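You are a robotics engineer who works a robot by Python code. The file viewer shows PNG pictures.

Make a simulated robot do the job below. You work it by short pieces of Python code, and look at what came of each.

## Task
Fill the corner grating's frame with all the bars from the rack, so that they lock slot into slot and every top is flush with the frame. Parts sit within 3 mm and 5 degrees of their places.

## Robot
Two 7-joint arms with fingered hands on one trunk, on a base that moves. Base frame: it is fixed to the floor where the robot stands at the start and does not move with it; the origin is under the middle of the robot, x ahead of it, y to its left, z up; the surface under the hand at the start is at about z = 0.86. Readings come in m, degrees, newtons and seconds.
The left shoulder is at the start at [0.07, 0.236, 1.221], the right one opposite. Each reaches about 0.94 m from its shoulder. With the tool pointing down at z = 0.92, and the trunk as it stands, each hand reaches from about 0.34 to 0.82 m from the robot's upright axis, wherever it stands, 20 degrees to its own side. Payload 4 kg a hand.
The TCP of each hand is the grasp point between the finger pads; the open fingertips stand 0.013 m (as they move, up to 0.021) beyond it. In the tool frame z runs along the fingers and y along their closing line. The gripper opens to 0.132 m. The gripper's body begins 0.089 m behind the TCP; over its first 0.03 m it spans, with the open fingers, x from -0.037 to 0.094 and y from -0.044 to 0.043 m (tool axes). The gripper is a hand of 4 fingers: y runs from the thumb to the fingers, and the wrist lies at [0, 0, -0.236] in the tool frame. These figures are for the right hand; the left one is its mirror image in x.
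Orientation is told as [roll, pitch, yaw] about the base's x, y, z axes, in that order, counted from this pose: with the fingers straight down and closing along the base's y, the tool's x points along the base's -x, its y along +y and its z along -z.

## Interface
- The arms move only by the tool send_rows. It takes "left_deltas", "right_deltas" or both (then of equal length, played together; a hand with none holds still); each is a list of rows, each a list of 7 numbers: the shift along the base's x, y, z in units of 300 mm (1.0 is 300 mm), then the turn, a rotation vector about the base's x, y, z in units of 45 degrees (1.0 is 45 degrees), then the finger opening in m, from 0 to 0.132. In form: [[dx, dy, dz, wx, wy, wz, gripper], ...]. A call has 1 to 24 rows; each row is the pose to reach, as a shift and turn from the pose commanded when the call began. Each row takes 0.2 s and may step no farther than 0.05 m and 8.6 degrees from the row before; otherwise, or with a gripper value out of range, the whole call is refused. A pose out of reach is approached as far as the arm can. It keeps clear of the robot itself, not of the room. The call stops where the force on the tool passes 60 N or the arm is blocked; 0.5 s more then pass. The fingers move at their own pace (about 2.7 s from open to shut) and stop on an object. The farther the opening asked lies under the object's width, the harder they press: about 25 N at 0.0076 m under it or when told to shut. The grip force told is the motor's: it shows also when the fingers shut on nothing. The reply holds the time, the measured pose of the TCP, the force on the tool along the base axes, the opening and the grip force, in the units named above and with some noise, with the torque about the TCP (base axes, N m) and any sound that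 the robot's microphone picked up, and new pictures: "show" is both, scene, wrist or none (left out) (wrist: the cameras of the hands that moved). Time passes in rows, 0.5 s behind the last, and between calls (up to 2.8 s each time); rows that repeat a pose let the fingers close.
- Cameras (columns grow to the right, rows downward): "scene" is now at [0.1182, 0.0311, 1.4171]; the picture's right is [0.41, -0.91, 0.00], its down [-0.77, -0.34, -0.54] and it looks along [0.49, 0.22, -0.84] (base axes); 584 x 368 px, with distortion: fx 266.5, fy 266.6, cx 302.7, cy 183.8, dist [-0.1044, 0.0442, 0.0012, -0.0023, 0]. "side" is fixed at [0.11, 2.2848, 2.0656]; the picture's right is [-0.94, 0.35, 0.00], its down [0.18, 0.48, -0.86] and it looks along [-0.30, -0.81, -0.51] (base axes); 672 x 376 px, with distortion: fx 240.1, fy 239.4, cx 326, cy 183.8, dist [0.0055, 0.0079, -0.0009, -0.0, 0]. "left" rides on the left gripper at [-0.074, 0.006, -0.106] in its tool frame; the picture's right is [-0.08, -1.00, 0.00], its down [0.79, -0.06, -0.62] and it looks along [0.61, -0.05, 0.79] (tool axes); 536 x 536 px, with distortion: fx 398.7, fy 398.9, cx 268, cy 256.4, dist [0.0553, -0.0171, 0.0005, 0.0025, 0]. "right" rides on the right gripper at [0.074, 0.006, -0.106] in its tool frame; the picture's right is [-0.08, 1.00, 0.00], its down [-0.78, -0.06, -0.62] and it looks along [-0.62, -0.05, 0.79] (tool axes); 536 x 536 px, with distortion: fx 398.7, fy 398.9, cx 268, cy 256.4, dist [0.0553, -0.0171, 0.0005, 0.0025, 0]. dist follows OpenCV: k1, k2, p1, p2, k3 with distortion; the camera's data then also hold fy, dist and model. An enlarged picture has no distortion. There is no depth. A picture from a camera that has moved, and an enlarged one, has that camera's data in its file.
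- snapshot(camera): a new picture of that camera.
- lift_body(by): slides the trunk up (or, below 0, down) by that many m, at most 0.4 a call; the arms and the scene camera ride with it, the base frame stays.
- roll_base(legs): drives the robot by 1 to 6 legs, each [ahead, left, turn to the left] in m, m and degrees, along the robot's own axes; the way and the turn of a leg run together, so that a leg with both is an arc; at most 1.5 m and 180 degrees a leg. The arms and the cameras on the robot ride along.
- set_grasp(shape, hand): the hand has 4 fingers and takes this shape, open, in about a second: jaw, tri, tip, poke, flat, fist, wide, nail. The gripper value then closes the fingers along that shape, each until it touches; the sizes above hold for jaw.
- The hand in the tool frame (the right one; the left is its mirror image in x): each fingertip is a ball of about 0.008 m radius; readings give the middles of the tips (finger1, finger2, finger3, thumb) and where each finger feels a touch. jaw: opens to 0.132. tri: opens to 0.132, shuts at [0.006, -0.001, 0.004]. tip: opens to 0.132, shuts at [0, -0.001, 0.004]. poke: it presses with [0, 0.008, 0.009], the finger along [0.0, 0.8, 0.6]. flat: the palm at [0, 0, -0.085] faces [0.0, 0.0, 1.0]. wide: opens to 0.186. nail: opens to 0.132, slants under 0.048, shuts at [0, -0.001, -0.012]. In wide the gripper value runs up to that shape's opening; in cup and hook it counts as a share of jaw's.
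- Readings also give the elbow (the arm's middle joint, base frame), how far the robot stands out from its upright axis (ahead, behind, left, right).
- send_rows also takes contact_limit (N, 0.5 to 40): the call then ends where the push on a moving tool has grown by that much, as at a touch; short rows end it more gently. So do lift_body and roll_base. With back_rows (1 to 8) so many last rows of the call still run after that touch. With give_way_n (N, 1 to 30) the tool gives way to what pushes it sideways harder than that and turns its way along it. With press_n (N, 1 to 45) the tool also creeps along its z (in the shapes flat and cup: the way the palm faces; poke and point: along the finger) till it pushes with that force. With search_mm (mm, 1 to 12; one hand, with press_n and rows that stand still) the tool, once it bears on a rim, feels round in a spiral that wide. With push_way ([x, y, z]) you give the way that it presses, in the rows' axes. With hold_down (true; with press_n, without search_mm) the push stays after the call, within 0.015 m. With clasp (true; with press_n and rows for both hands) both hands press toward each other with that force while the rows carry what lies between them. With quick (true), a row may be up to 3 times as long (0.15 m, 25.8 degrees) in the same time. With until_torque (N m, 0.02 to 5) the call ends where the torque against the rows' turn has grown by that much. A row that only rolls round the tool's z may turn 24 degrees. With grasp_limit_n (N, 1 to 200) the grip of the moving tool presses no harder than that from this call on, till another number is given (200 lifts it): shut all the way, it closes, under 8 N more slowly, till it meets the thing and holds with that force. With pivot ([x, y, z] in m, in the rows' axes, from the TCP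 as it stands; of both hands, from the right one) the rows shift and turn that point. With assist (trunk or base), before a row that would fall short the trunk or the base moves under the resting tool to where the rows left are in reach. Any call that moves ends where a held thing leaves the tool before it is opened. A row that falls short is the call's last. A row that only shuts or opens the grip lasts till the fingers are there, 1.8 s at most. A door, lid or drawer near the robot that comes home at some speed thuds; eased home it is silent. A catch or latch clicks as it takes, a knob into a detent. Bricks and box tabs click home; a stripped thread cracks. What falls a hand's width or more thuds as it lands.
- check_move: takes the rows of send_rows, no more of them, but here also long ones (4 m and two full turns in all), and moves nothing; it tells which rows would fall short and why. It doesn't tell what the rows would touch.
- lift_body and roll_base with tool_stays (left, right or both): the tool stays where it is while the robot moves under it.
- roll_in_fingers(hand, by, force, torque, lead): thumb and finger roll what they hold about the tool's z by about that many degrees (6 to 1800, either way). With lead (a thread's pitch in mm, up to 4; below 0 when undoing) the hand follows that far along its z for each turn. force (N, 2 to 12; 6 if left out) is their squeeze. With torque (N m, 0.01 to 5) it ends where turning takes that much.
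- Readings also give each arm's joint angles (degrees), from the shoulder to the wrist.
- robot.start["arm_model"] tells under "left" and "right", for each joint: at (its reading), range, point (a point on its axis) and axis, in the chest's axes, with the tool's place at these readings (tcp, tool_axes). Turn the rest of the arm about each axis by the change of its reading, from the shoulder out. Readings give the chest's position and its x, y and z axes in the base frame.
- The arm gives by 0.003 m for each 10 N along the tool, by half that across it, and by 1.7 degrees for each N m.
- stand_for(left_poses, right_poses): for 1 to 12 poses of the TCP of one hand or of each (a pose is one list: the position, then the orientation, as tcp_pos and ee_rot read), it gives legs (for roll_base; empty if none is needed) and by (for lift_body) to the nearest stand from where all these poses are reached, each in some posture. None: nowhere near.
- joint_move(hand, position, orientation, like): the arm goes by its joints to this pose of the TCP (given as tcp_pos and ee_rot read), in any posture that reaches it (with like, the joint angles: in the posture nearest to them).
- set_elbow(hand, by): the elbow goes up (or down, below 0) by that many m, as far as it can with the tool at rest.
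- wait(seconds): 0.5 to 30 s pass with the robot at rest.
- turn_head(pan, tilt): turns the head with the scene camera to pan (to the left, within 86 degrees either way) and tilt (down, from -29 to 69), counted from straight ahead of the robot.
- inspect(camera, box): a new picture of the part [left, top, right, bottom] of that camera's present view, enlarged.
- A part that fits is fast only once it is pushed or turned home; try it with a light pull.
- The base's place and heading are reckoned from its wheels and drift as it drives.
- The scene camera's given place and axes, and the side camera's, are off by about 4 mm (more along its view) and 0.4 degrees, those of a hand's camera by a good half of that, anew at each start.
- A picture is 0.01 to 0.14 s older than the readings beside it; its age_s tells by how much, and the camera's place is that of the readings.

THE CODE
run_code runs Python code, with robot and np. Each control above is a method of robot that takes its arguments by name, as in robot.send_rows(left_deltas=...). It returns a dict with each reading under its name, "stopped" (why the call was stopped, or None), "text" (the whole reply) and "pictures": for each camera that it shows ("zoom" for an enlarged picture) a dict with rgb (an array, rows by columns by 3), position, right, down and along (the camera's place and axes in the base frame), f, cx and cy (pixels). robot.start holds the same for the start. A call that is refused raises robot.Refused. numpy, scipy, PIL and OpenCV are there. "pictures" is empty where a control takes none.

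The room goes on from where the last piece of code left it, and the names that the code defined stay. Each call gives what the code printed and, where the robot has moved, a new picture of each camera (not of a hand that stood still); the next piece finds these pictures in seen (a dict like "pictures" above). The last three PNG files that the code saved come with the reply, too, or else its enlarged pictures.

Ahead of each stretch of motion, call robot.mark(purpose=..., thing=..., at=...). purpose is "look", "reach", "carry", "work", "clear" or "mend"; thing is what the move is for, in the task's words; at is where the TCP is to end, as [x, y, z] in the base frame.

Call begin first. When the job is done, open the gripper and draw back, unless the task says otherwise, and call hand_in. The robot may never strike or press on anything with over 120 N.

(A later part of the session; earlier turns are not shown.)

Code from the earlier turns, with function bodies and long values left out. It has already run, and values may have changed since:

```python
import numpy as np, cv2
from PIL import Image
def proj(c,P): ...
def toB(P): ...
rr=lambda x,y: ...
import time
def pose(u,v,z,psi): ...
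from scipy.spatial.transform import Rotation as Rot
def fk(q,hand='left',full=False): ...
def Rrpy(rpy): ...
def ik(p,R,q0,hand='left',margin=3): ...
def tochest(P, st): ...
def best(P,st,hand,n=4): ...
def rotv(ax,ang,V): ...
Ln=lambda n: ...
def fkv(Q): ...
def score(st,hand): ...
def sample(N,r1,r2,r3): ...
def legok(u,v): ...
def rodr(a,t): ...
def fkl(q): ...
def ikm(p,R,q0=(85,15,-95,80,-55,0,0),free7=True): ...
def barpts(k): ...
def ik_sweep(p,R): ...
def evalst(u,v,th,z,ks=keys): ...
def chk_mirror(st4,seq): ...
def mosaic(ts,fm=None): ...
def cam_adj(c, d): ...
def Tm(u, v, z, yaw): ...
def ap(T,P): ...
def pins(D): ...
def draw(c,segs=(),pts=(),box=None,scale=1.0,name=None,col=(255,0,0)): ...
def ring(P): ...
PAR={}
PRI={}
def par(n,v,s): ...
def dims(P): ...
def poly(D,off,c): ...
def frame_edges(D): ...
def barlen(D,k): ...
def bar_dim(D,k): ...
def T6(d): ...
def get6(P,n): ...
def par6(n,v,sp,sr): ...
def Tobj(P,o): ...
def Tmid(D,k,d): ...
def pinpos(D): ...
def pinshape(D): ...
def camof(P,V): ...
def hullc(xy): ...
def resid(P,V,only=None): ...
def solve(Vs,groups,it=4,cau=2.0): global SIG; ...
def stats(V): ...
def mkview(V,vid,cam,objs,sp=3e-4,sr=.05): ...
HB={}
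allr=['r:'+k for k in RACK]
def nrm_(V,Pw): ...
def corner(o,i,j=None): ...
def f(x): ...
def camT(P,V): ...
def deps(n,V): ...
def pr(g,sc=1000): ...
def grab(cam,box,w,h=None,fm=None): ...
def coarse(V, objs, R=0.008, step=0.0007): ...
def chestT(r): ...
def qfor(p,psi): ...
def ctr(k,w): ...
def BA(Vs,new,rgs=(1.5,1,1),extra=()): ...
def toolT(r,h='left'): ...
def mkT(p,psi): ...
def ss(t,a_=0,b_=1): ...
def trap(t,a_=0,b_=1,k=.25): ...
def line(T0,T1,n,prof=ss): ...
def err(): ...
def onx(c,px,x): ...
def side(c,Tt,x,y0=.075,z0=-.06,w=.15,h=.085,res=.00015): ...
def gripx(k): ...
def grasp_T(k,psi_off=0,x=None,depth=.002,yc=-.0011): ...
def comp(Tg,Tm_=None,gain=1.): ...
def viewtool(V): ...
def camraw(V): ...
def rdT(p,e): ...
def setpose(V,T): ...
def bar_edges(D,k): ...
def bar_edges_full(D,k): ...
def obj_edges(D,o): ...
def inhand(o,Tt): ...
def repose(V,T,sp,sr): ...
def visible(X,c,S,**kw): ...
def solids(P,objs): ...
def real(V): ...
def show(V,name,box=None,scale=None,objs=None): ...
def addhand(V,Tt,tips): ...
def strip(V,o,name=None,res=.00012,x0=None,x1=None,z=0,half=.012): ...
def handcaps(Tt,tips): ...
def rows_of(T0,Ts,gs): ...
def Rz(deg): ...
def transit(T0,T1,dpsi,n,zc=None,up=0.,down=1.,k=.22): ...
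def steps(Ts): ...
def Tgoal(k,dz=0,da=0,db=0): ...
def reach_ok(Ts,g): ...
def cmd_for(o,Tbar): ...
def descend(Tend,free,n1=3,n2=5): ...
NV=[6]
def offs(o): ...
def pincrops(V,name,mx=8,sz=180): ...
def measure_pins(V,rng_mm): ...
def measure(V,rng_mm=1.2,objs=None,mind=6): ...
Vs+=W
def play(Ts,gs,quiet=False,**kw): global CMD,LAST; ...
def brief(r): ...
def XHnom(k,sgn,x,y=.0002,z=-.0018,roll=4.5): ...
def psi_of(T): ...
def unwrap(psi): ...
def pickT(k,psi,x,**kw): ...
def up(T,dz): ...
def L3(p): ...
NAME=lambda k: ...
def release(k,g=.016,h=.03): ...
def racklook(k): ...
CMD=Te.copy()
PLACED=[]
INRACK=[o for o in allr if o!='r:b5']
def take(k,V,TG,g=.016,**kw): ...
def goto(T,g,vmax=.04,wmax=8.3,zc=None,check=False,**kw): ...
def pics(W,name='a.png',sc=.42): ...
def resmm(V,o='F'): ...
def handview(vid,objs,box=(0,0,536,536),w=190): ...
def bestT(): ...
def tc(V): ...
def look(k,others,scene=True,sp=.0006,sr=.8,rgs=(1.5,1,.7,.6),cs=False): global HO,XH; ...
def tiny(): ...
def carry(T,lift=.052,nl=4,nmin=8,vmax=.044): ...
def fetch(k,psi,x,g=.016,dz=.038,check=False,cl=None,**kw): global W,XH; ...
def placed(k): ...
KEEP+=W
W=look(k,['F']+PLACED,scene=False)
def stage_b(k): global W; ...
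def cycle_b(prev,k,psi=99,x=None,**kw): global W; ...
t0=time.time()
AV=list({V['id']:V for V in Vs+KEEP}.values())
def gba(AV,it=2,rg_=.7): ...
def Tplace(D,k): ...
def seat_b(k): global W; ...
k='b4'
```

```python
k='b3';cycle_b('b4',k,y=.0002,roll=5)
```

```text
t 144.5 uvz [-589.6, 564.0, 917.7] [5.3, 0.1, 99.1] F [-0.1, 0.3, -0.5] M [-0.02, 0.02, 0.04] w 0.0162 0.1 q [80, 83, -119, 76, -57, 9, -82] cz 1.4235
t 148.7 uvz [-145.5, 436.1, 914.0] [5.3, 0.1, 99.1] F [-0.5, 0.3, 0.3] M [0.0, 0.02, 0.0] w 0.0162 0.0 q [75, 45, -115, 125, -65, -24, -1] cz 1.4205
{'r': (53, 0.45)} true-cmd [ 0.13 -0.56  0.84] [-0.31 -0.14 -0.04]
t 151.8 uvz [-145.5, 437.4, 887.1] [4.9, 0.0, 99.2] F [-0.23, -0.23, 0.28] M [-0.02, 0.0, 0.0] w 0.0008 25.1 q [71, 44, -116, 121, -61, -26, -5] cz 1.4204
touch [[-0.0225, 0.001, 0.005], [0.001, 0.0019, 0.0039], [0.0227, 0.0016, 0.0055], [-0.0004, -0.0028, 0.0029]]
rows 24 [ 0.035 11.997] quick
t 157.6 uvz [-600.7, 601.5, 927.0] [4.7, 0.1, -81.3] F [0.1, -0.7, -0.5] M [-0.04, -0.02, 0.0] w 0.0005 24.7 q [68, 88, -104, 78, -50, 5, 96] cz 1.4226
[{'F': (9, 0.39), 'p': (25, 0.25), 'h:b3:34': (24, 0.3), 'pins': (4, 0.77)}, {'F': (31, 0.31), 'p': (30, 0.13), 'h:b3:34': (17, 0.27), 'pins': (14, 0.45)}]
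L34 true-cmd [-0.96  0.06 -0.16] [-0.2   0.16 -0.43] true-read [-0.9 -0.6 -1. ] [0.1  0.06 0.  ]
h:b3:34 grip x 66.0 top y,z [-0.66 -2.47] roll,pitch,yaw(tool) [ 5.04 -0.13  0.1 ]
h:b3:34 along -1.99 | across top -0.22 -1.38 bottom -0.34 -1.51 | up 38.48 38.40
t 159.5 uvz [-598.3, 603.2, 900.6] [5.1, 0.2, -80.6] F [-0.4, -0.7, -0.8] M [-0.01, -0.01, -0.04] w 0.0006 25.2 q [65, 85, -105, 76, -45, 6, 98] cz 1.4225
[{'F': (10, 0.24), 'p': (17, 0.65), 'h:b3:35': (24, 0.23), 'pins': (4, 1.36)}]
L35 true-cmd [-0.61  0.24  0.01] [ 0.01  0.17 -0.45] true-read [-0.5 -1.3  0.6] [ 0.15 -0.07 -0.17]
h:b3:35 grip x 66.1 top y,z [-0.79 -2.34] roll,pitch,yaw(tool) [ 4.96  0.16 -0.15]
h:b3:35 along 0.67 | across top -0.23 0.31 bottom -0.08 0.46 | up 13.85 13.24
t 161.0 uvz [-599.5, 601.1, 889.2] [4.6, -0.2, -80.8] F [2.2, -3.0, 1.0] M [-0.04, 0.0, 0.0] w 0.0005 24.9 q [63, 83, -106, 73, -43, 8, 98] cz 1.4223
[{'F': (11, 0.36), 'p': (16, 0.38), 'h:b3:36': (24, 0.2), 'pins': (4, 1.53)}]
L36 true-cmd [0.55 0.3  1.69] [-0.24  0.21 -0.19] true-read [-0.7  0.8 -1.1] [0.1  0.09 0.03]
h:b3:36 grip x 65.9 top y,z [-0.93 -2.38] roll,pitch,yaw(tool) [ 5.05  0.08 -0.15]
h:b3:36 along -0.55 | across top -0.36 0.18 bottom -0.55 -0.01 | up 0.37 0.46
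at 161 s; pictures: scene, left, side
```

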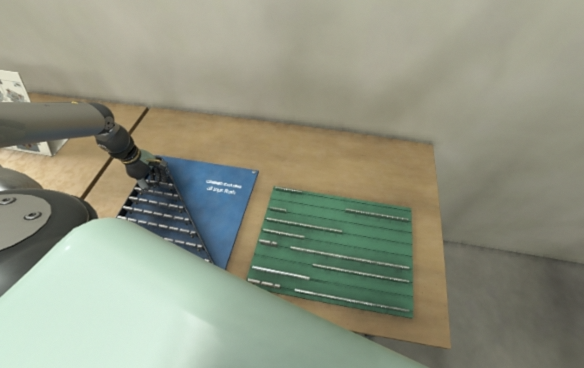

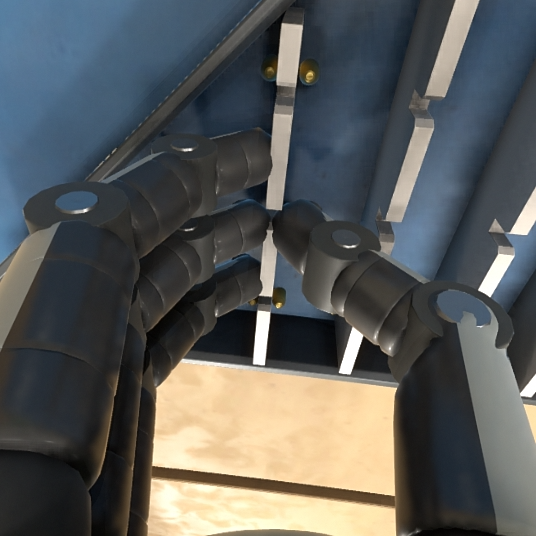

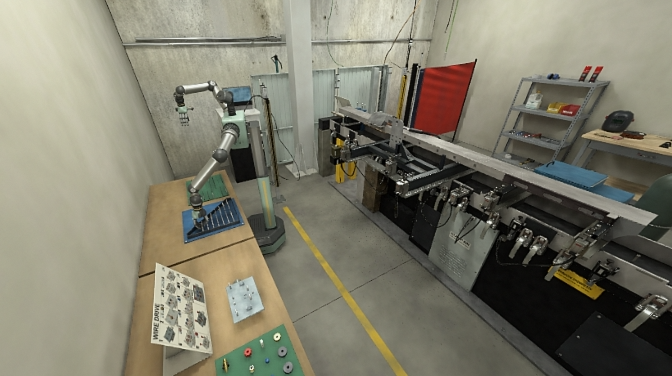

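```python
k='b2';cycle_b('b3',k,y=-.0004,roll=5,check=True)
```

```text
t 163.7 uvz [-600.2, 602.2, 916.6] [4.7, 0.0, -80.7] F [-0.1, 0.4, 0.0] M [0.01, -0.04, -0.03] w 0.016 0.0 q [66, 86, -103, 77, -49, 6, 97] cz 1.4214
t 169.4 uvz [-160.1, 360.2, 912.6] [5.2, 0.4, 98.9] F [0.0, 0.5, -0.3] M [0.01, -0.02, -0.01] w 0.0154 0.0 q [63, 48, -110, 134, -71, -36, 5] cz 1.4207
{'r': (29, 0.47)} true-cmd [ 0.14 -0.14  0.64] [-0.14 -0.41 -0.37]
t 172.3 uvz [-161.1, 361.5, 885.5] [5.0, -0.1, 99.1] F [-0.34, 0.04, -0.07] M [-0.01, 0.02, 0.02] w 0.0014 24.8 q [60, 47, -111, 130, -67, -38, 1] cz 1.4206
touch [[-0.0223, 0.0019, 0.0052], [0.0003, 0.0017, 0.004], [0.0233, 0.0018, 0.0042], [0.0, -0.0033, 0.0037]]
rows 22 [0.043 0.042] 
t 177.6 uvz [-623.7, 637.6, 925.7] [5.0, 0.0, 99.1] F [0.2, -0.3, -1.7] M [0.03, 0.01, 0.03] w 0.0015 24.8 q [72, 70, -108, 48, -64, 17, -94] cz 1.4229
[{'F': (34, 0.23), 'p': (10, 1.24), 'h:b2:38': (18, 0.45), 'pins': (16, 0.82)}, {'F': (31, 0.27), 'p': (22, 0.31), 'h:b2:38': (8, 0.97), 'pins': (12, 0.53)}]
L38 true-cmd [ 0.09  1.16 -0.21] [-0.05  0.07 -0.02] true-read [-0.  -0.3  0.3] [-0.05  0.07  0.01]
h:b2:38 grip x 41.8 top y,z [ 0.01 -2.45] roll,pitch,yaw(tool) [4.84 0.69 0.61]
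h:b2:38 along 0.42 | across top 1.25 0.34 bottom 1.14 0.23 | up 38.01 38.99
t 179.5 uvz [-622.9, 635.8, 900.6] [5.0, -0.5, 99.6] F [0.1, 0.1, -0.8] M [0.01, -0.01, -0.01] w 0.0007 25.0 q [68, 68, -108, 46, -60, 19, -92] cz 1.4229
[{'F': (33, 0.36), 'p': (8, 1.52), 'h:b2:39': (15, 0.29), 'pins': (12, 0.69)}]
L39 true-cmd [ 1.1   0.35 -0.17] [-0.22 -0.21 -0.23] true-read [ 0.4 -0.   0.4] [-0.01 -0.07 -0.09]
h:b2:39 grip x 42.0 top y,z [-0.28 -2.6 ] roll,pitch,yaw(tool) [5.21 0.35 0.82]
h:b2:39 along 1.28 | across top -0.19 -0.86 bottom -0.09 -0.75 | up 13.69 13.61
t 181.1 uvz [-623.8, 636.6, 888.9] [4.9, -0.4, 99.9] F [0.3, -4.1, 0.5] M [-0.02, 0.01, 0.0] w 0.0006 25.1 q [66, 65, -109, 41, -58, 22, -92] cz 1.4245
[{'F': (26, 0.9), 'p': (5, 1.7), 'h:b2:40': (16, 0.14), 'pins': (14, 0.51)}]
L40 true-cmd [2.34 0.53 1.15] [ 0.01 -0.24 -0.21] true-read [-0.5 -0.3 -1.5] [-0.08 -0.05  0.06]
h:b2:40 grip x 41.7 top y,z [-0.18 -2.76] roll,pitch,yaw(tool) [5.34 0.14 0.78]
h:b2:40 along -0.41 | across top 0.03 0.10 bottom 0.21 0.28 | up 0.33 0.06
at 181 s; pictures: scene, left, side
```

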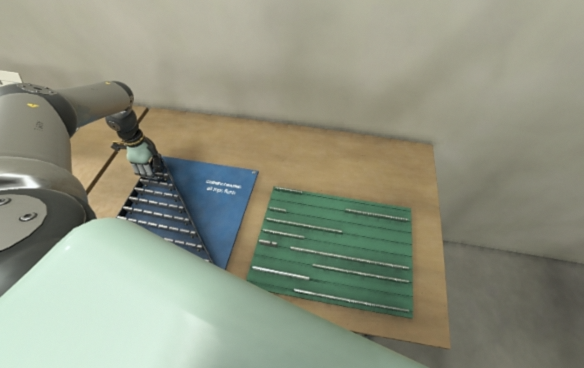

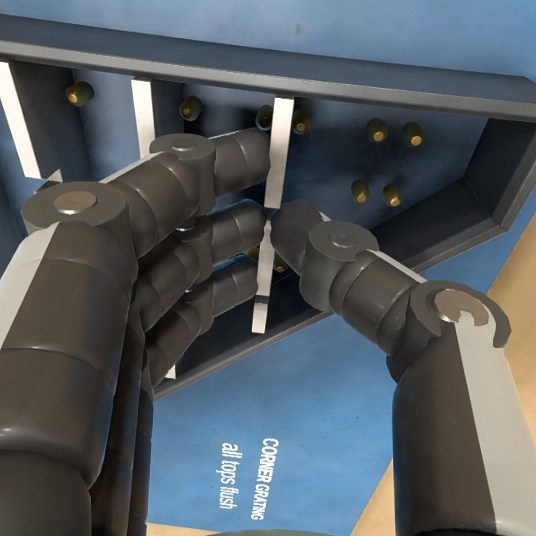

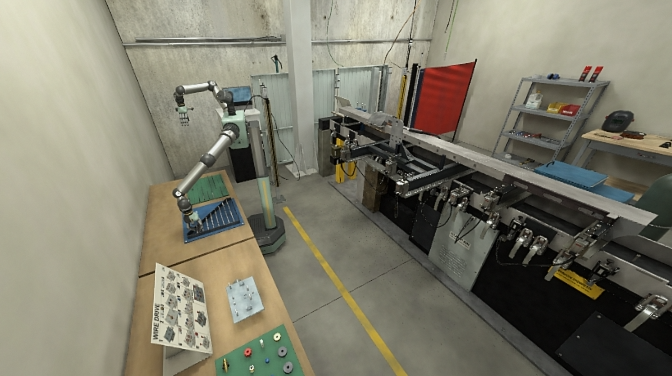

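```python
release('b2',h=.05)
robot.mark(purpose='reach',thing=NAME('b1'),at=L3(ctr('b1','r')))
r=robot.set_grasp(shape='tip',hand='left');LAST=r;brief(r);print(r['left_fingertips'])
for psi in(99,279):
    TG,X=pickT('b1',psi,.021,y=-.0004,roll=5);Tp=Tgoal('b1',0)@np.linalg.inv(X)
    d=unwrap(psi_of(TG))-unwrap(psi_of(CMD));Ts=transit(CMD,up(TG,.026),d,6)+[TG,up(TG,.05)]+transit(up(TG,.05),up(Tp,.04),0,4)+[up(Tp,-.002)]
    print(psi,robot.check_move(left_deltas=rows_of(CMD,Ts,.016))['text'])
tiny()
```

```text
t 184.1 uvz [-625.4, 635.1, 936.8] [4.9, -0.5, 99.9] F [0.0, -0.6, 0.2] M [0.0, 0.01, -0.01] w 0.0158 0.0 q [73, 72, -107, 50, -65, 16, -93] cz 1.4238
t 185.0 uvz [-625.5, 635.1, 936.5] [4.9, -0.4, 99.9] F [-0.3, 0.4, -0.3] M [-0.01, 0.0, -0.05] w 0.1316 0.1 q [73, 71, -107, 50, -65, 16, -93] cz 1.4238
[[-0.0235, 0.096, -0.0058], [-0.0001, 0.0733, 0.0059], [0.0233, 0.0988, -0.0095], [0.0, -0.0714, 0.0053]]
99 every row is in reach
left fingertips at the last pose, as now bent (base frame): [[0.468, 0.748, 0.901], [0.493, 0.729, 0.887], [0.472, 0.702, 0.904], [0.635, 0.751, 0.876]]
279 every row is in reach
left fingertips at the last pose, as now bent (base frame): [[0.664, 0.733, 0.901], [0.639, 0.752, 0.887], [0.66, 0.778, 0.904], [0.497, 0.73, 0.876]]
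at 185 s; pictures: scene, left, side
```

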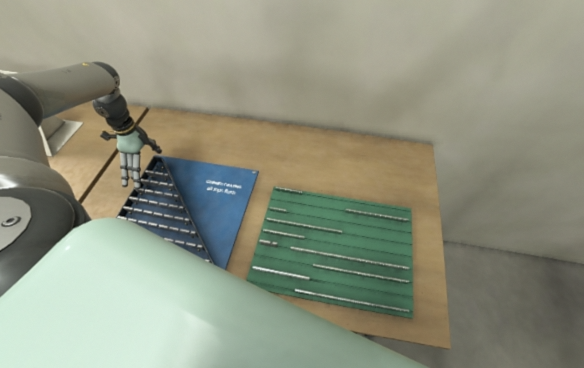

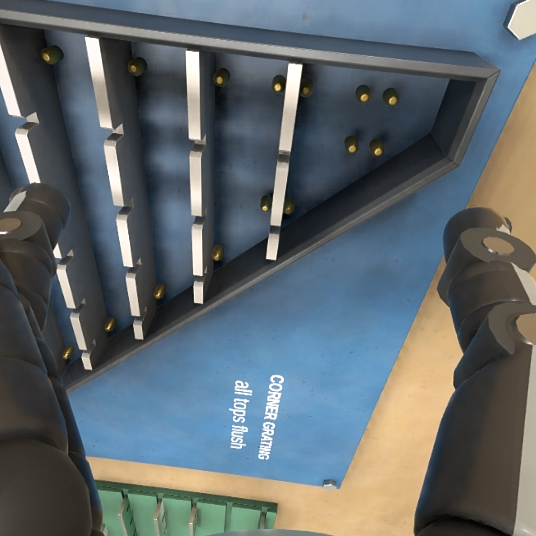

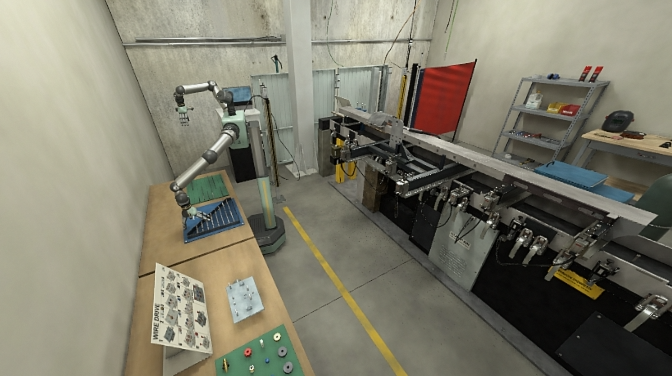

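```python
k='b1';TG,XH=pickT(k,99,.021,y=-.0006,roll=5)
Tp=Tgoal(k,0)@np.linalg.inv(XH);Ci=np.linalg.inv(chestT(LAST));print(ik_sweep(ap(Ci,Tp[:3,3]),Ci[:3,:3]@Tp[:3,:3]))
r=goto(up(TG,.028),.015,zc=CMD[2,3]);print(r['left_fingertips'])
V=racklook(k);KEEP.append(V);tiny()
```

```text
(None, -20)
t 189.5 uvz [-182.1, 473.6, 916.6] [5.1, 0.2, 99.1] F [-0.2, 0.3, -0.3] M [-0.04, 0.01, -0.04] w 0.0152 0.0 q [68, 54, -104, 121, -69, -22, -13] cz 1.4199
[[-0.0234, 0.1037, -0.0118], [-0.0006, 0.0152, 0.0058], [0.0223, 0.1019, -0.0117], [0.0003, -0.0173, 0.0036]]
{'r': (36, 0.41)} true-cmd [ 0.25 -0.27  1.04] [-0.11 -0.24 -0.07]
at 190 s; pictures: scene, left, side
```

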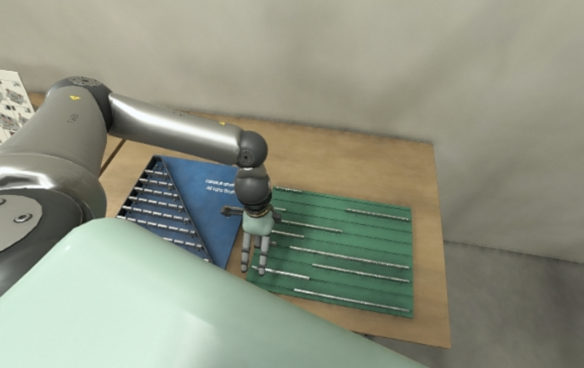

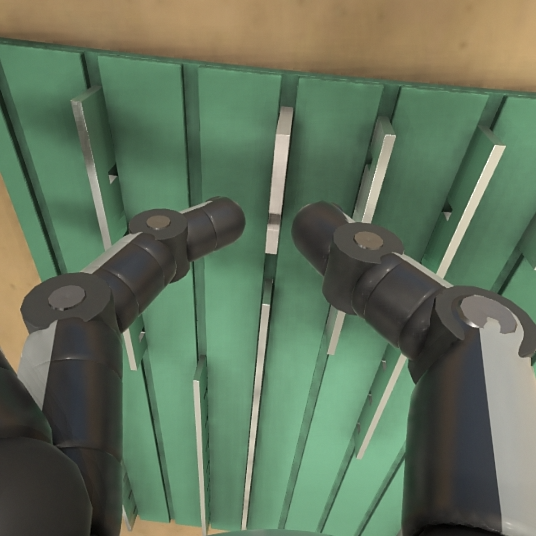

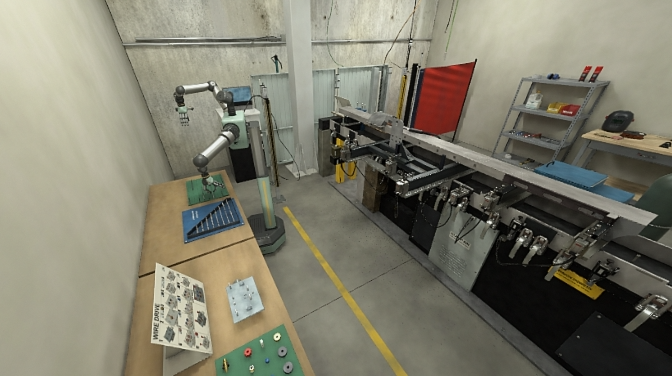

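```python
def XHnom(k,sgn,x,y=.0002,z=-.0018,roll=4.5,pitch=0):
    X=np.eye(4);X[:3,:3]=Rot.from_euler('x',roll,degrees=True).as_matrix()@np.diag([sgn,-sgn,-1]);X[:3,3]=np.array([0,y,z])-X[:3,0]*x
    if pitch:
        c_=np.array([0,-.001,.0045]);A=np.eye(4);A[:3,:3]=Rot.from_rotvec(X[:3,1]*-sgn*np.radians(pitch)).as_matrix();A[:3,3]=c_-A[:3,:3]@c_;X=A@X
    return X
for pit in(-12,0,8,12):
    TG_,X=pickT(k,99,.021,y=-.0006,roll=5,pitch=pit);Tp=Tgoal(k,0)@np.linalg.inv(X)
    q,mg=ik_sweep(ap(Ci,Tp[:3,3]),Ci[:3,:3]@Tp[:3,:3]);print(pit,toB(Tp[:3,2]).round(2),None if q is None else q.round(0),mg,(ap(Tp,np.array(LAST['left_fingertips']))[:,2]-.008).round(4))
```

```text
-12 [ 0.21 -0.09 -0.97] None -20 [0.8956 0.8756 0.9048 0.8752]
0 [ 0.   -0.09 -1.  ] None -20 [0.901  0.8758 0.9007 0.8751]
8 [-0.14 -0.09 -0.99] [  68.   54. -125.   29.  -53.   28.    0.] 17.098577853695208 [0.904  0.8758 0.8974 0.8751]
12 [-0.21 -0.09 -0.97] None -20 [0.9053 0.8759 0.8956 0.8751]
at 190 s; pictures: none, as the robot has not moved
```

```python
TG,XH=pickT(k,99,.0215,y=-.0006,roll=5,pitch=10)
r=take(k,V,TG,.015);print(r['left_fingertips']);assert len(r['left_touch'])>=2
T=Tgoal(k,.038)@np.linalg.inv(XH);robot.mark(purpose='carry',thing=NAME(k),at=L3(up(T,-.038)[:3,3]))
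r=carry(T)
W=look(k,['F']+PLACED,cs=True,sp=.001,sr=2.5,rgs=(2,1.5,1,.7,.6));e=offs(HO);pics(W)
```

```text
t 192.8 uvz [-182.3, 475.4, 885.9] [4.7, -10.1, 99.2] F [-0.19, 0.04, 0.18] M [-0.02, -0.02, 0.0] w 0.0022 24.7 q [69, 42, -111, 113, -75, -24, -3] cz 1.4234
touch [None, [0.0007, 0.0014, 0.0038], None, [-0.0003, -0.0024, 0.0032]]
[[-0.0231, 0.0881, -0.0019], [0.0007, 0.0065, 0.0053], [0.023, 0.088, -0.0016], [-0.0006, -0.0101, 0.0015]]
rows 21 [0.042 0.022] 
t 197.4 uvz [-643.9, 672.5, 927.0] [4.8, -10.0, 99.2] F [0.6, -0.7, -0.8] M [0.0, 0.03, -0.03] w 0.0022 25.4 q [79, 62, -124, 44, -58, 17, -86] cz 1.423
[{'F': (32, 0.45), 'p': (15, 1.48), 'h:b1:42': (12, 0.56), 'pins': (6, 0.61)}, {'F': (23, 0.19), 'p': (16, 0.35), 'h:b1:42': (8, 0.35), 'pins': (12, 0.44)}]
L42 true-cmd [-0.47  0.38 -0.79] [ 0.21 -0.13 -0.05] true-read [-0.2 -0.3 -1.7] [ 0.01 -0.13 -0.08]
h:b1:42 grip x 21.5 top y,z [-0.17 -2.98] roll,pitch,yaw(tool) [7.   9.01 0.53]
h:b1:42 along 0.57 | across top 0.17 -0.13 bottom 1.31 1.01 | up 38.64 37.87
at 197 s; pictures: scene, left, side, a.png
```

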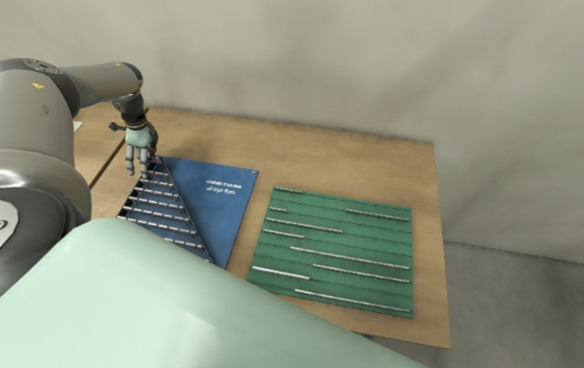

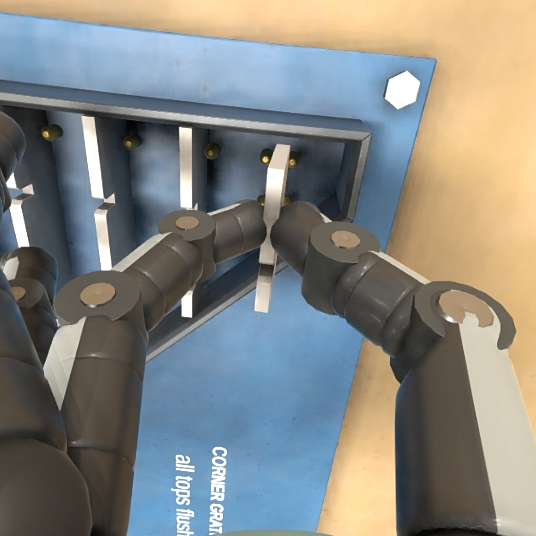

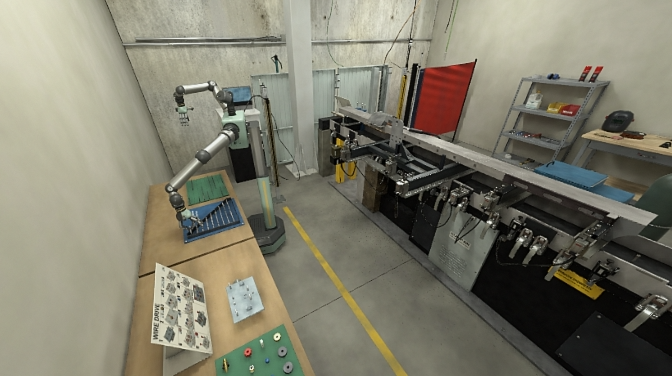

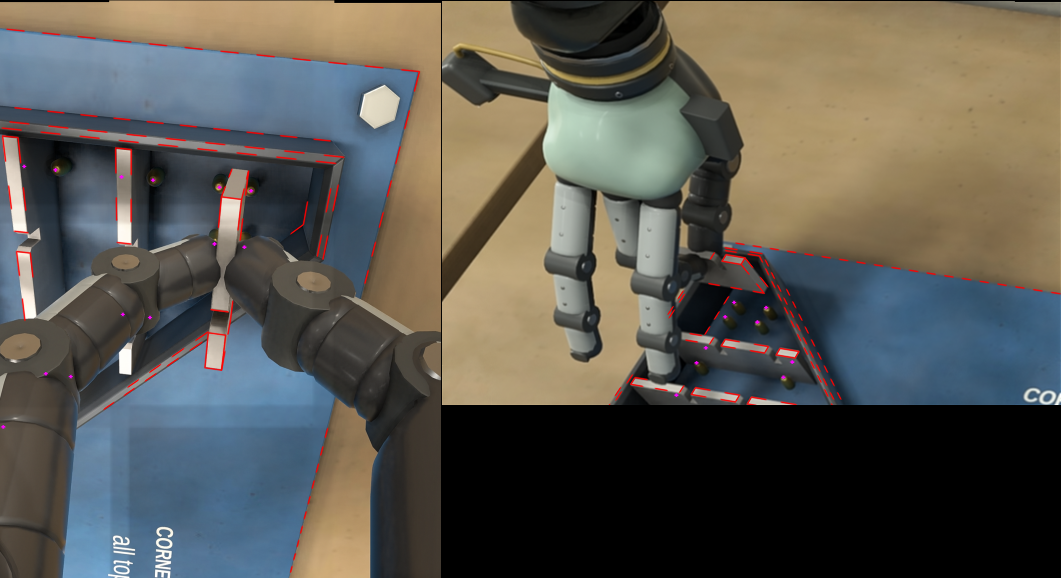

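```python
def idle(Tt):
    X=ap(np.linalg.inv(Tobj(PAR,'F'))@Tt,np.array(LAST['left_fingertips']));return (X*1e3-[0,0,38]).round(1).tolist()
print('tips (a,b,height of ball bottom over the tops)',idle(Tgoal(k,0)@np.linalg.inv(XH)))
e=stage_b(k);assert np.abs(e[2:,1]).max()<2.0 and e[:,2].min()>9
e=seat_b(k);print(LAST['left_touch'])
```

```text
tips (a,b,height of ball bottom over the tops) [[-0.2, 247.5, -0.8], [21.6, 316.6, -15.4], [45.1, 243.3, -7.1], [21.7, 332.1, -13.7]]
t 199.5 uvz [-645.4, 672.0, 901.2] [7.2, -8.9, 98.9] F [0.0, -1.2, -0.7] M [-0.01, 0.01, 0.03] w 0.002 24.6 q [69, 52, -125, 25, -58, 28, -89] cz 1.4255
[{'F': (32, 0.76), 'p': (12, 0.73), 'h:b1:43': (12, 0.66), 'pins': (6, 1.59)}]
L43 true-cmd [-1.27  0.3  -1.51] [ 0.19 -0.26 -0.18] true-read [ 0.2 -0.  -1.4] [ 0.15 -0.    0.04]
h:b1:43 grip x 21.5 top y,z [-0.15 -3.1 ] roll,pitch,yaw(tool) [7.2  9.4  0.66]
h:b1:43 along -0.09 | across top 0.05 -0.18 bottom 0.14 -0.10 | up 12.72 13.19
t 201.0 uvz [-645.4, 672.2, 888.2] [7.4, -9.3, 98.8] F [-0.4, -3.1, 1.1] M [0.01, 0.05, 0.01] w 0.002 24.8 q [66, 48, -130, 19, -54, 34, -86] cz 1.4247
[{'F': (29, 0.81), 'p': (9, 0.52), 'h:b1:44': (10, 0.46), 'pins': (6, 1.44)}]
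L44 true-cmd [0.38 0.78 0.06] [ 0.15 -0.43 -0.53] true-read [ 0.1  0.3 -1. ] [ 0.16 -0.05  0.02]
h:b1:44 grip x 21.3 top y,z [-0.09 -3.2 ] roll,pitch,yaw(tool) [4.91 9.29 0.48]
h:b1:44 along -0.08 | across top 0.43 0.43 bottom -0.76 -0.75 | up 0.35 0.39
[None, [0.0001, 0.0022, 0.0042], None, [-0.0004, -0.0034, 0.0026]]
at 201 s; pictures: scene, left, side
```

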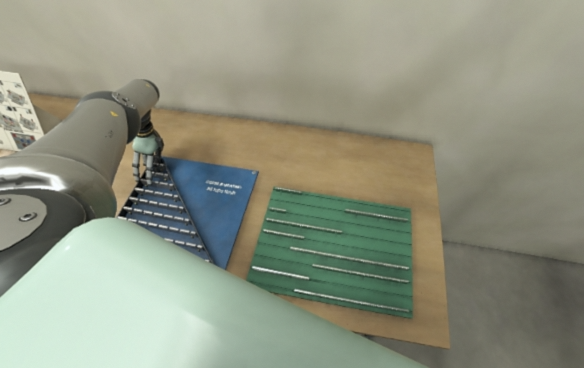

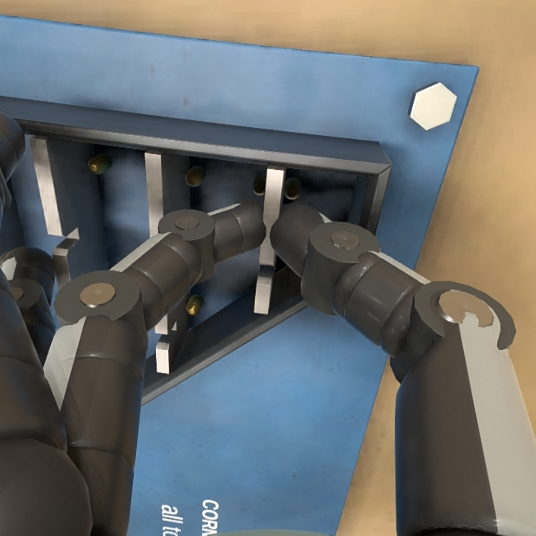

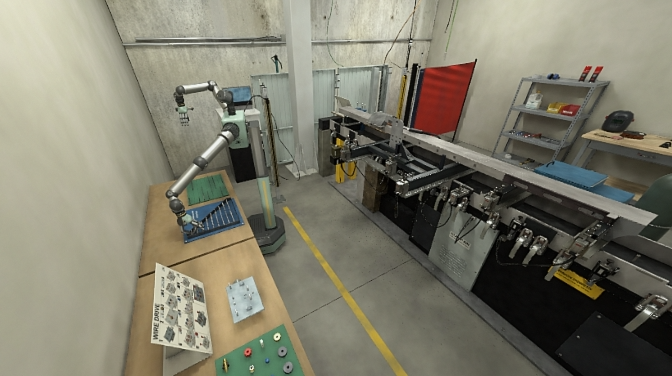

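```python
release('b1',g=.0125,h=.032)
def gripc(k):
    n=int(k[1]);return .018*n+(.004 if n%2 else .013)
k='c6';TG,XH=pickT(k,99,gripc(k),y=-.0004,z=-.0015,roll=7);robot.mark(purpose='reach',thing=NAME(k),at=L3(TG[:3,3]))
T_=up(TG,.026);Ts=transit(CMD,T_,unwrap(psi_of(T_))-unwrap(psi_of(CMD)),19,zc=CMD[2,3]+.008,k=.3);print(steps(Ts))
r=play(Ts,[.0125]*6+[.016]*13)
V=racklook(k);KEEP.append(V)
S=mkview(grab('scene',[115,150,270,275],96,60),'S45','scene',['F']+PLACED,.0015,.07);print(coarse(S,['F']+PLACED,R=.0045,step=.0005))
for rg_ in(1.2,.8):measure(S,rg_);solve([S],['S45'],it=2)
Image.fromarray(S['rgb'][:,:700]).save('a.png')
```

```text
t 204.2 uvz [-645.4, 671.3, 919.3] [7.4, -9.3, 99.2] F [-0.2, 0.8, 0.7] M [-0.02, -0.02, -0.04] w 0.0117 0.0 q [73, 56, -122, 31, -62, 23, -91] cz 1.4254
(np.float64(0.04329359914633091), np.float64(0.72858287001224))
t 209.0 uvz [-82.1, 551.6, 902.9] [6.9, 0.0, 98.9] F [0.3, 0.3, 0.2] M [0.07, -0.02, -0.01] w 0.0155 0.0 q [72, 34, -104, 98, -70, -12, -14] cz 1.4264
{'r': (30, 1.07)} true-cmd [0.47 0.78 0.49] [ 0.05  0.03 -0.21]
[ 5.00000000e-04 -3.46944695e-18  0.00000000e+00]
at 209 s; pictures: scene, left, side, a.png
```

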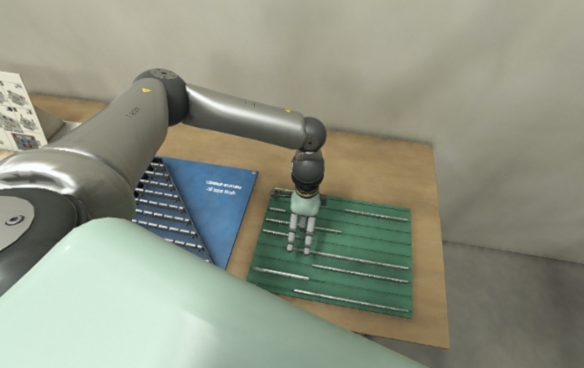

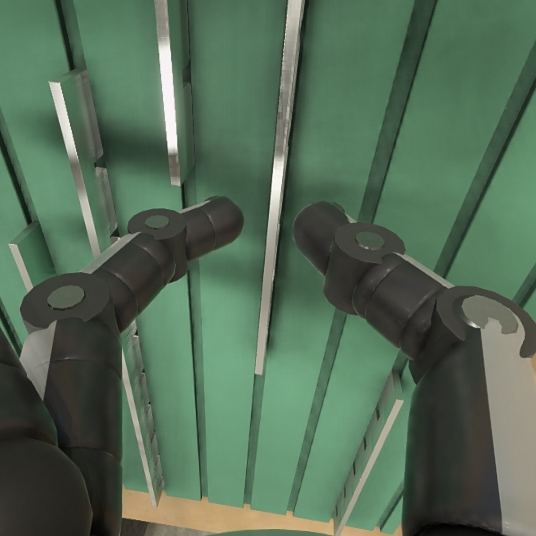

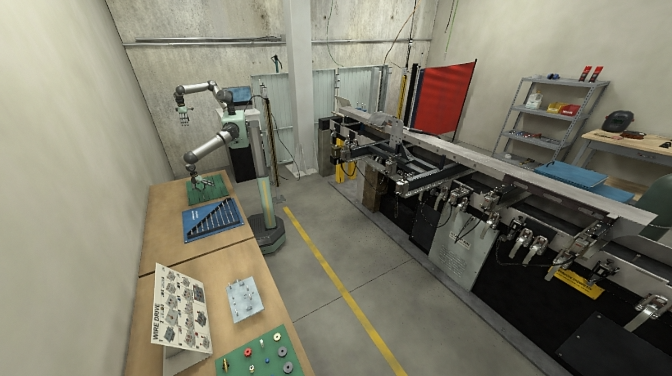

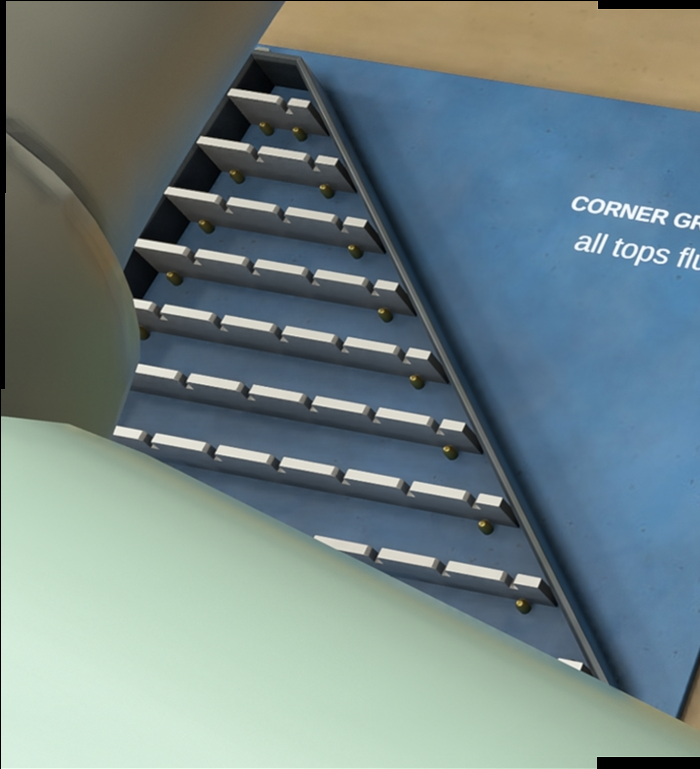

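```python
for o_ in V['M']:print(o_,end=' ');resmm(V,o_)
im=show(V,'a.png',scale=.7,box=(0,0,1250,1120))
```

```text
r:c7 [(0, -0.08), (1, 0.06), (2, -0.12)]
r:c9 [(0, -0.11), (0, -0.15), (0, -0.08), (1, 0.18), (1, 0.13), (1, 0.14), (2, -0.01)]
r:c3 [(0, -0.2), (0, -0.2), (1, 0.18), (1, 0.14), (2, -0.01)]
r:c6 [(0, -0.11), (0, -0.11), (0, -0.15), (0, -0.1), (0, -0.06), (0, -0.06), (0, -0.08), (1, 0.18), (1, 0.18), (1, 0.18), (1, 0.22), (1, 0.19), (1, 0.08), (1, 0.01), (3, 0.17)]
at 209 s; pictures: a.png
```

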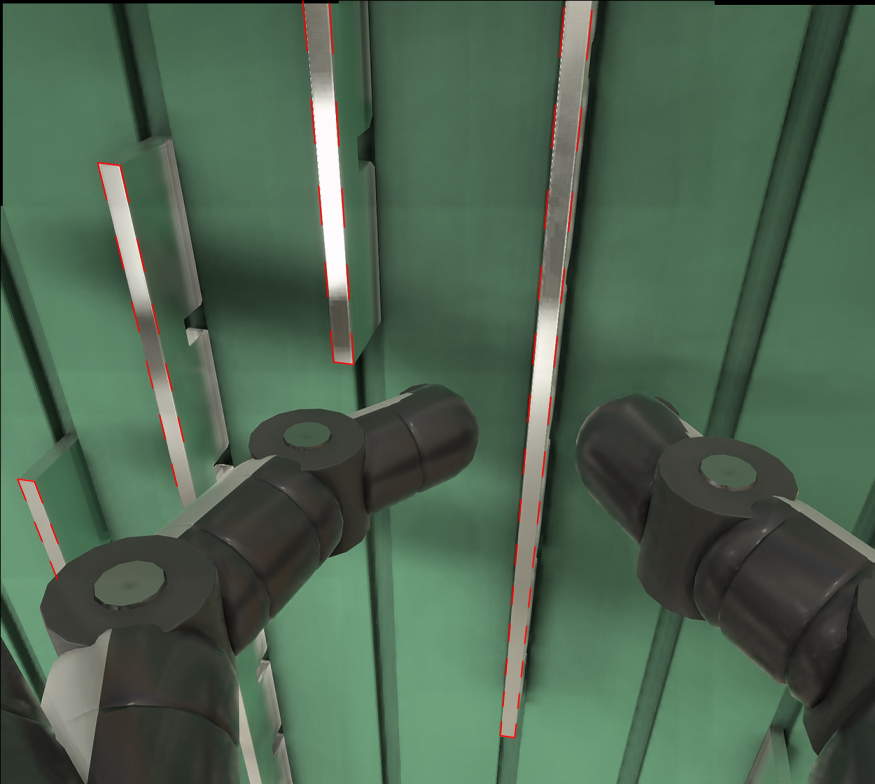

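```python
par('D.tc',.0037,0)
LIB16=r'''
def handcaps(Tt,tips):
    C=[]
    for i,t in enumerate(np.array(tips)):
        if i<3 and t[1]>.08:d=np.array([t[0],t[1]*.8,-.025]);m_=np.array([t[0],t[1]*.6,-.052]);b=np.array([t[0],.028,-.09]);r=.0105
        elif i<3:d=np.array([t[0],t[1]*.85+.018,-.018]);m_=np.array([t[0],t[1]*.55+.034,-.047]);b=np.array([t[0],.028,-.09]);r=.0105
        else:d=np.array([t[0],t[1]*.85-.012,-.019]);m_=np.array([t[0],t[1]*.55-.035,-.045]);b=np.array([t[0],-.03,-.09]);r=.0115
        C+=[(t,t*.5+d*.5,.0085),(t*.5+d*.5,d,r-.001),(d,m_,r+.001),(m_,b,r+.002)]
    C+=[(np.array([0,0,-.138]),np.array([0,0,-.3]),.05)]
    return [('cap',ap(Tt,p),ap(Tt,q),r) for p,q,r in C]
def gripped(k):
    """view with the fingers shut and the bar still in its groove"""
    global XH
    NV[0]+=1;i=NV[0];o='h:%s:%d'%(k,i);HB[o]=Tobj(PAR,'r:'+k);par6(o,np.zeros(6),.00015,.05);par(o+'.y',0,.001);par(o+'.t',0,.004);par(o+'.r',0,.02)
    V=handview('L%d'%i,list(INRACK)+[o]);addhand(V,bestT(),LAST['left_fingertips'])
    for rg_ in(1.8,1.2,.8,.6):measure(V,rg_);solve([V],[V['id'],o],it=2)
    print(stats(V));XH=inhand(o,viewtool(V));return V
def take(k,V,TG,g=.016,**kw):
    Tc=TG@np.linalg.inv(viewtool(V))@CMD
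    r=play(line(CMD,Tc,4)+[Tc]*2,[g]*4+[0.]*2,contact_limit=8,**kw);print('touch',r.get('left_touch'))
    if r['stopped']:raise RuntimeError('stopped')
    assert sum(t is not None for t in r.get('left_touch',[]))>=2
    if 'r:'+k in INRACK:INRACK.remove('r:'+k)
    return r
'''
exec(LIB16);open('lib.py','a').write(LIB16)
for rg_ in(.8,.6):measure(V,rg_);solve([V],[V['id']],it=2)
print(stats(V));tc(V)
r=take(k,V,TG);print(r['left_fingertips']);VG=gripped(k)
robot.mark(purpose='carry',thing=NAME(k),at=L3(ctr(k,'p')))
r=play(line(CMD,up(CMD,.04),6),0.);print(r['left_fingertips'],r['left_touch'])
W=look(k,list(INRACK),sp=.0004,sr=2,rgs=(2,1.5,1,.7,.6))
V,S=W;im=show(V,None,scale=.7,box=(560,0,960,1250));im2=draw(camof(PAR,V),box=(560,0,960,1250),scale=.7);Image.fromarray(np.hstack([im,im2])).save('a.png')
uv=proj(camof(PAR,S),ap(Tobj(PAR,HO),[[0,0,0],[.232,0,-.02]]));bx=(uv[:,0].min()-20,uv[:,1].min()-25,uv[:,0].max()+20,uv[:,1].max()+25)
Image.fromarray(np.vstack([show(S,None,scale=2,box=bx),draw(camof(PAR,S),box=bx,scale=2)])).save('b.png')
```

```text
{'r': (30, 0.34)}
L45 true-cmd [0.47 0.81 0.5 ] [ 0.04  0.03 -0.22] true-read [-0.1  0.2  0.4] [-0.06  0.03  0.02]
t 212.2 uvz [-82.9, 550.2, 878.2] [6.9, 0.0, 98.9] F [0.06, 0.2, -0.1] M [0.01, 0.02, 0.0] w 0.0016 25.0 q [69, 33, -105, 95, -67, -13, -17] cz 1.4264
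touch [None, [-0.0006, 0.0011, 0.0037], None, [-0.0001, -0.0026, 0.0038]]
[[-0.0231, 0.0864, 0.0004], [0.0006, 0.0046, 0.0048], [0.0226, 0.0897, -0.0016], [0.0001, -0.0103, 0.0025]]
{'r': (15, 0.59), 'h:c6:46': (19, 0.51)}
h:c6:46 grip x 120.5 top y,z [-0.64 -1.78] roll,pitch,yaw(tool) [ 8.12  0.02 -0.04]
t 213.7 uvz [-82.0, 550.4, 917.7] [6.9, 0.0, 98.9] F [0.9, -0.2, -0.9] M [-0.04, 0.01, -0.01] w 0.0016 24.9 q [74, 35, -104, 101, -71, -11, -12] cz 1.4253
[[-0.0226, 0.0898, -0.0008], [0.0006, 0.0046, 0.0048], [0.0231, 0.0787, 0.0032], [0.0001, -0.0103, 0.0025]] [None, [0.0004, 0.0012, 0.0039], None, [-0.0005, -0.0026, 0.0022]]
[{'r': (30, 0.4), 'h:c6:47': (20, 0.56)}, {'r': (36, 1.19), 'h:c6:47': (16, 1.25)}]
L47 true-cmd [0.3  0.07 0.77] [ 0.11  0.06 -0.44] true-read [-0.8 -0.1 -0.6] [-0.03  0.03  0.02]
h:c6:47 grip x 120.6 top y,z [-0.62 -2.32] roll,pitch,yaw(tool) [5.1  1.56 0.02]
at 214 s; pictures: scene, left, side, a.png, b.png
```

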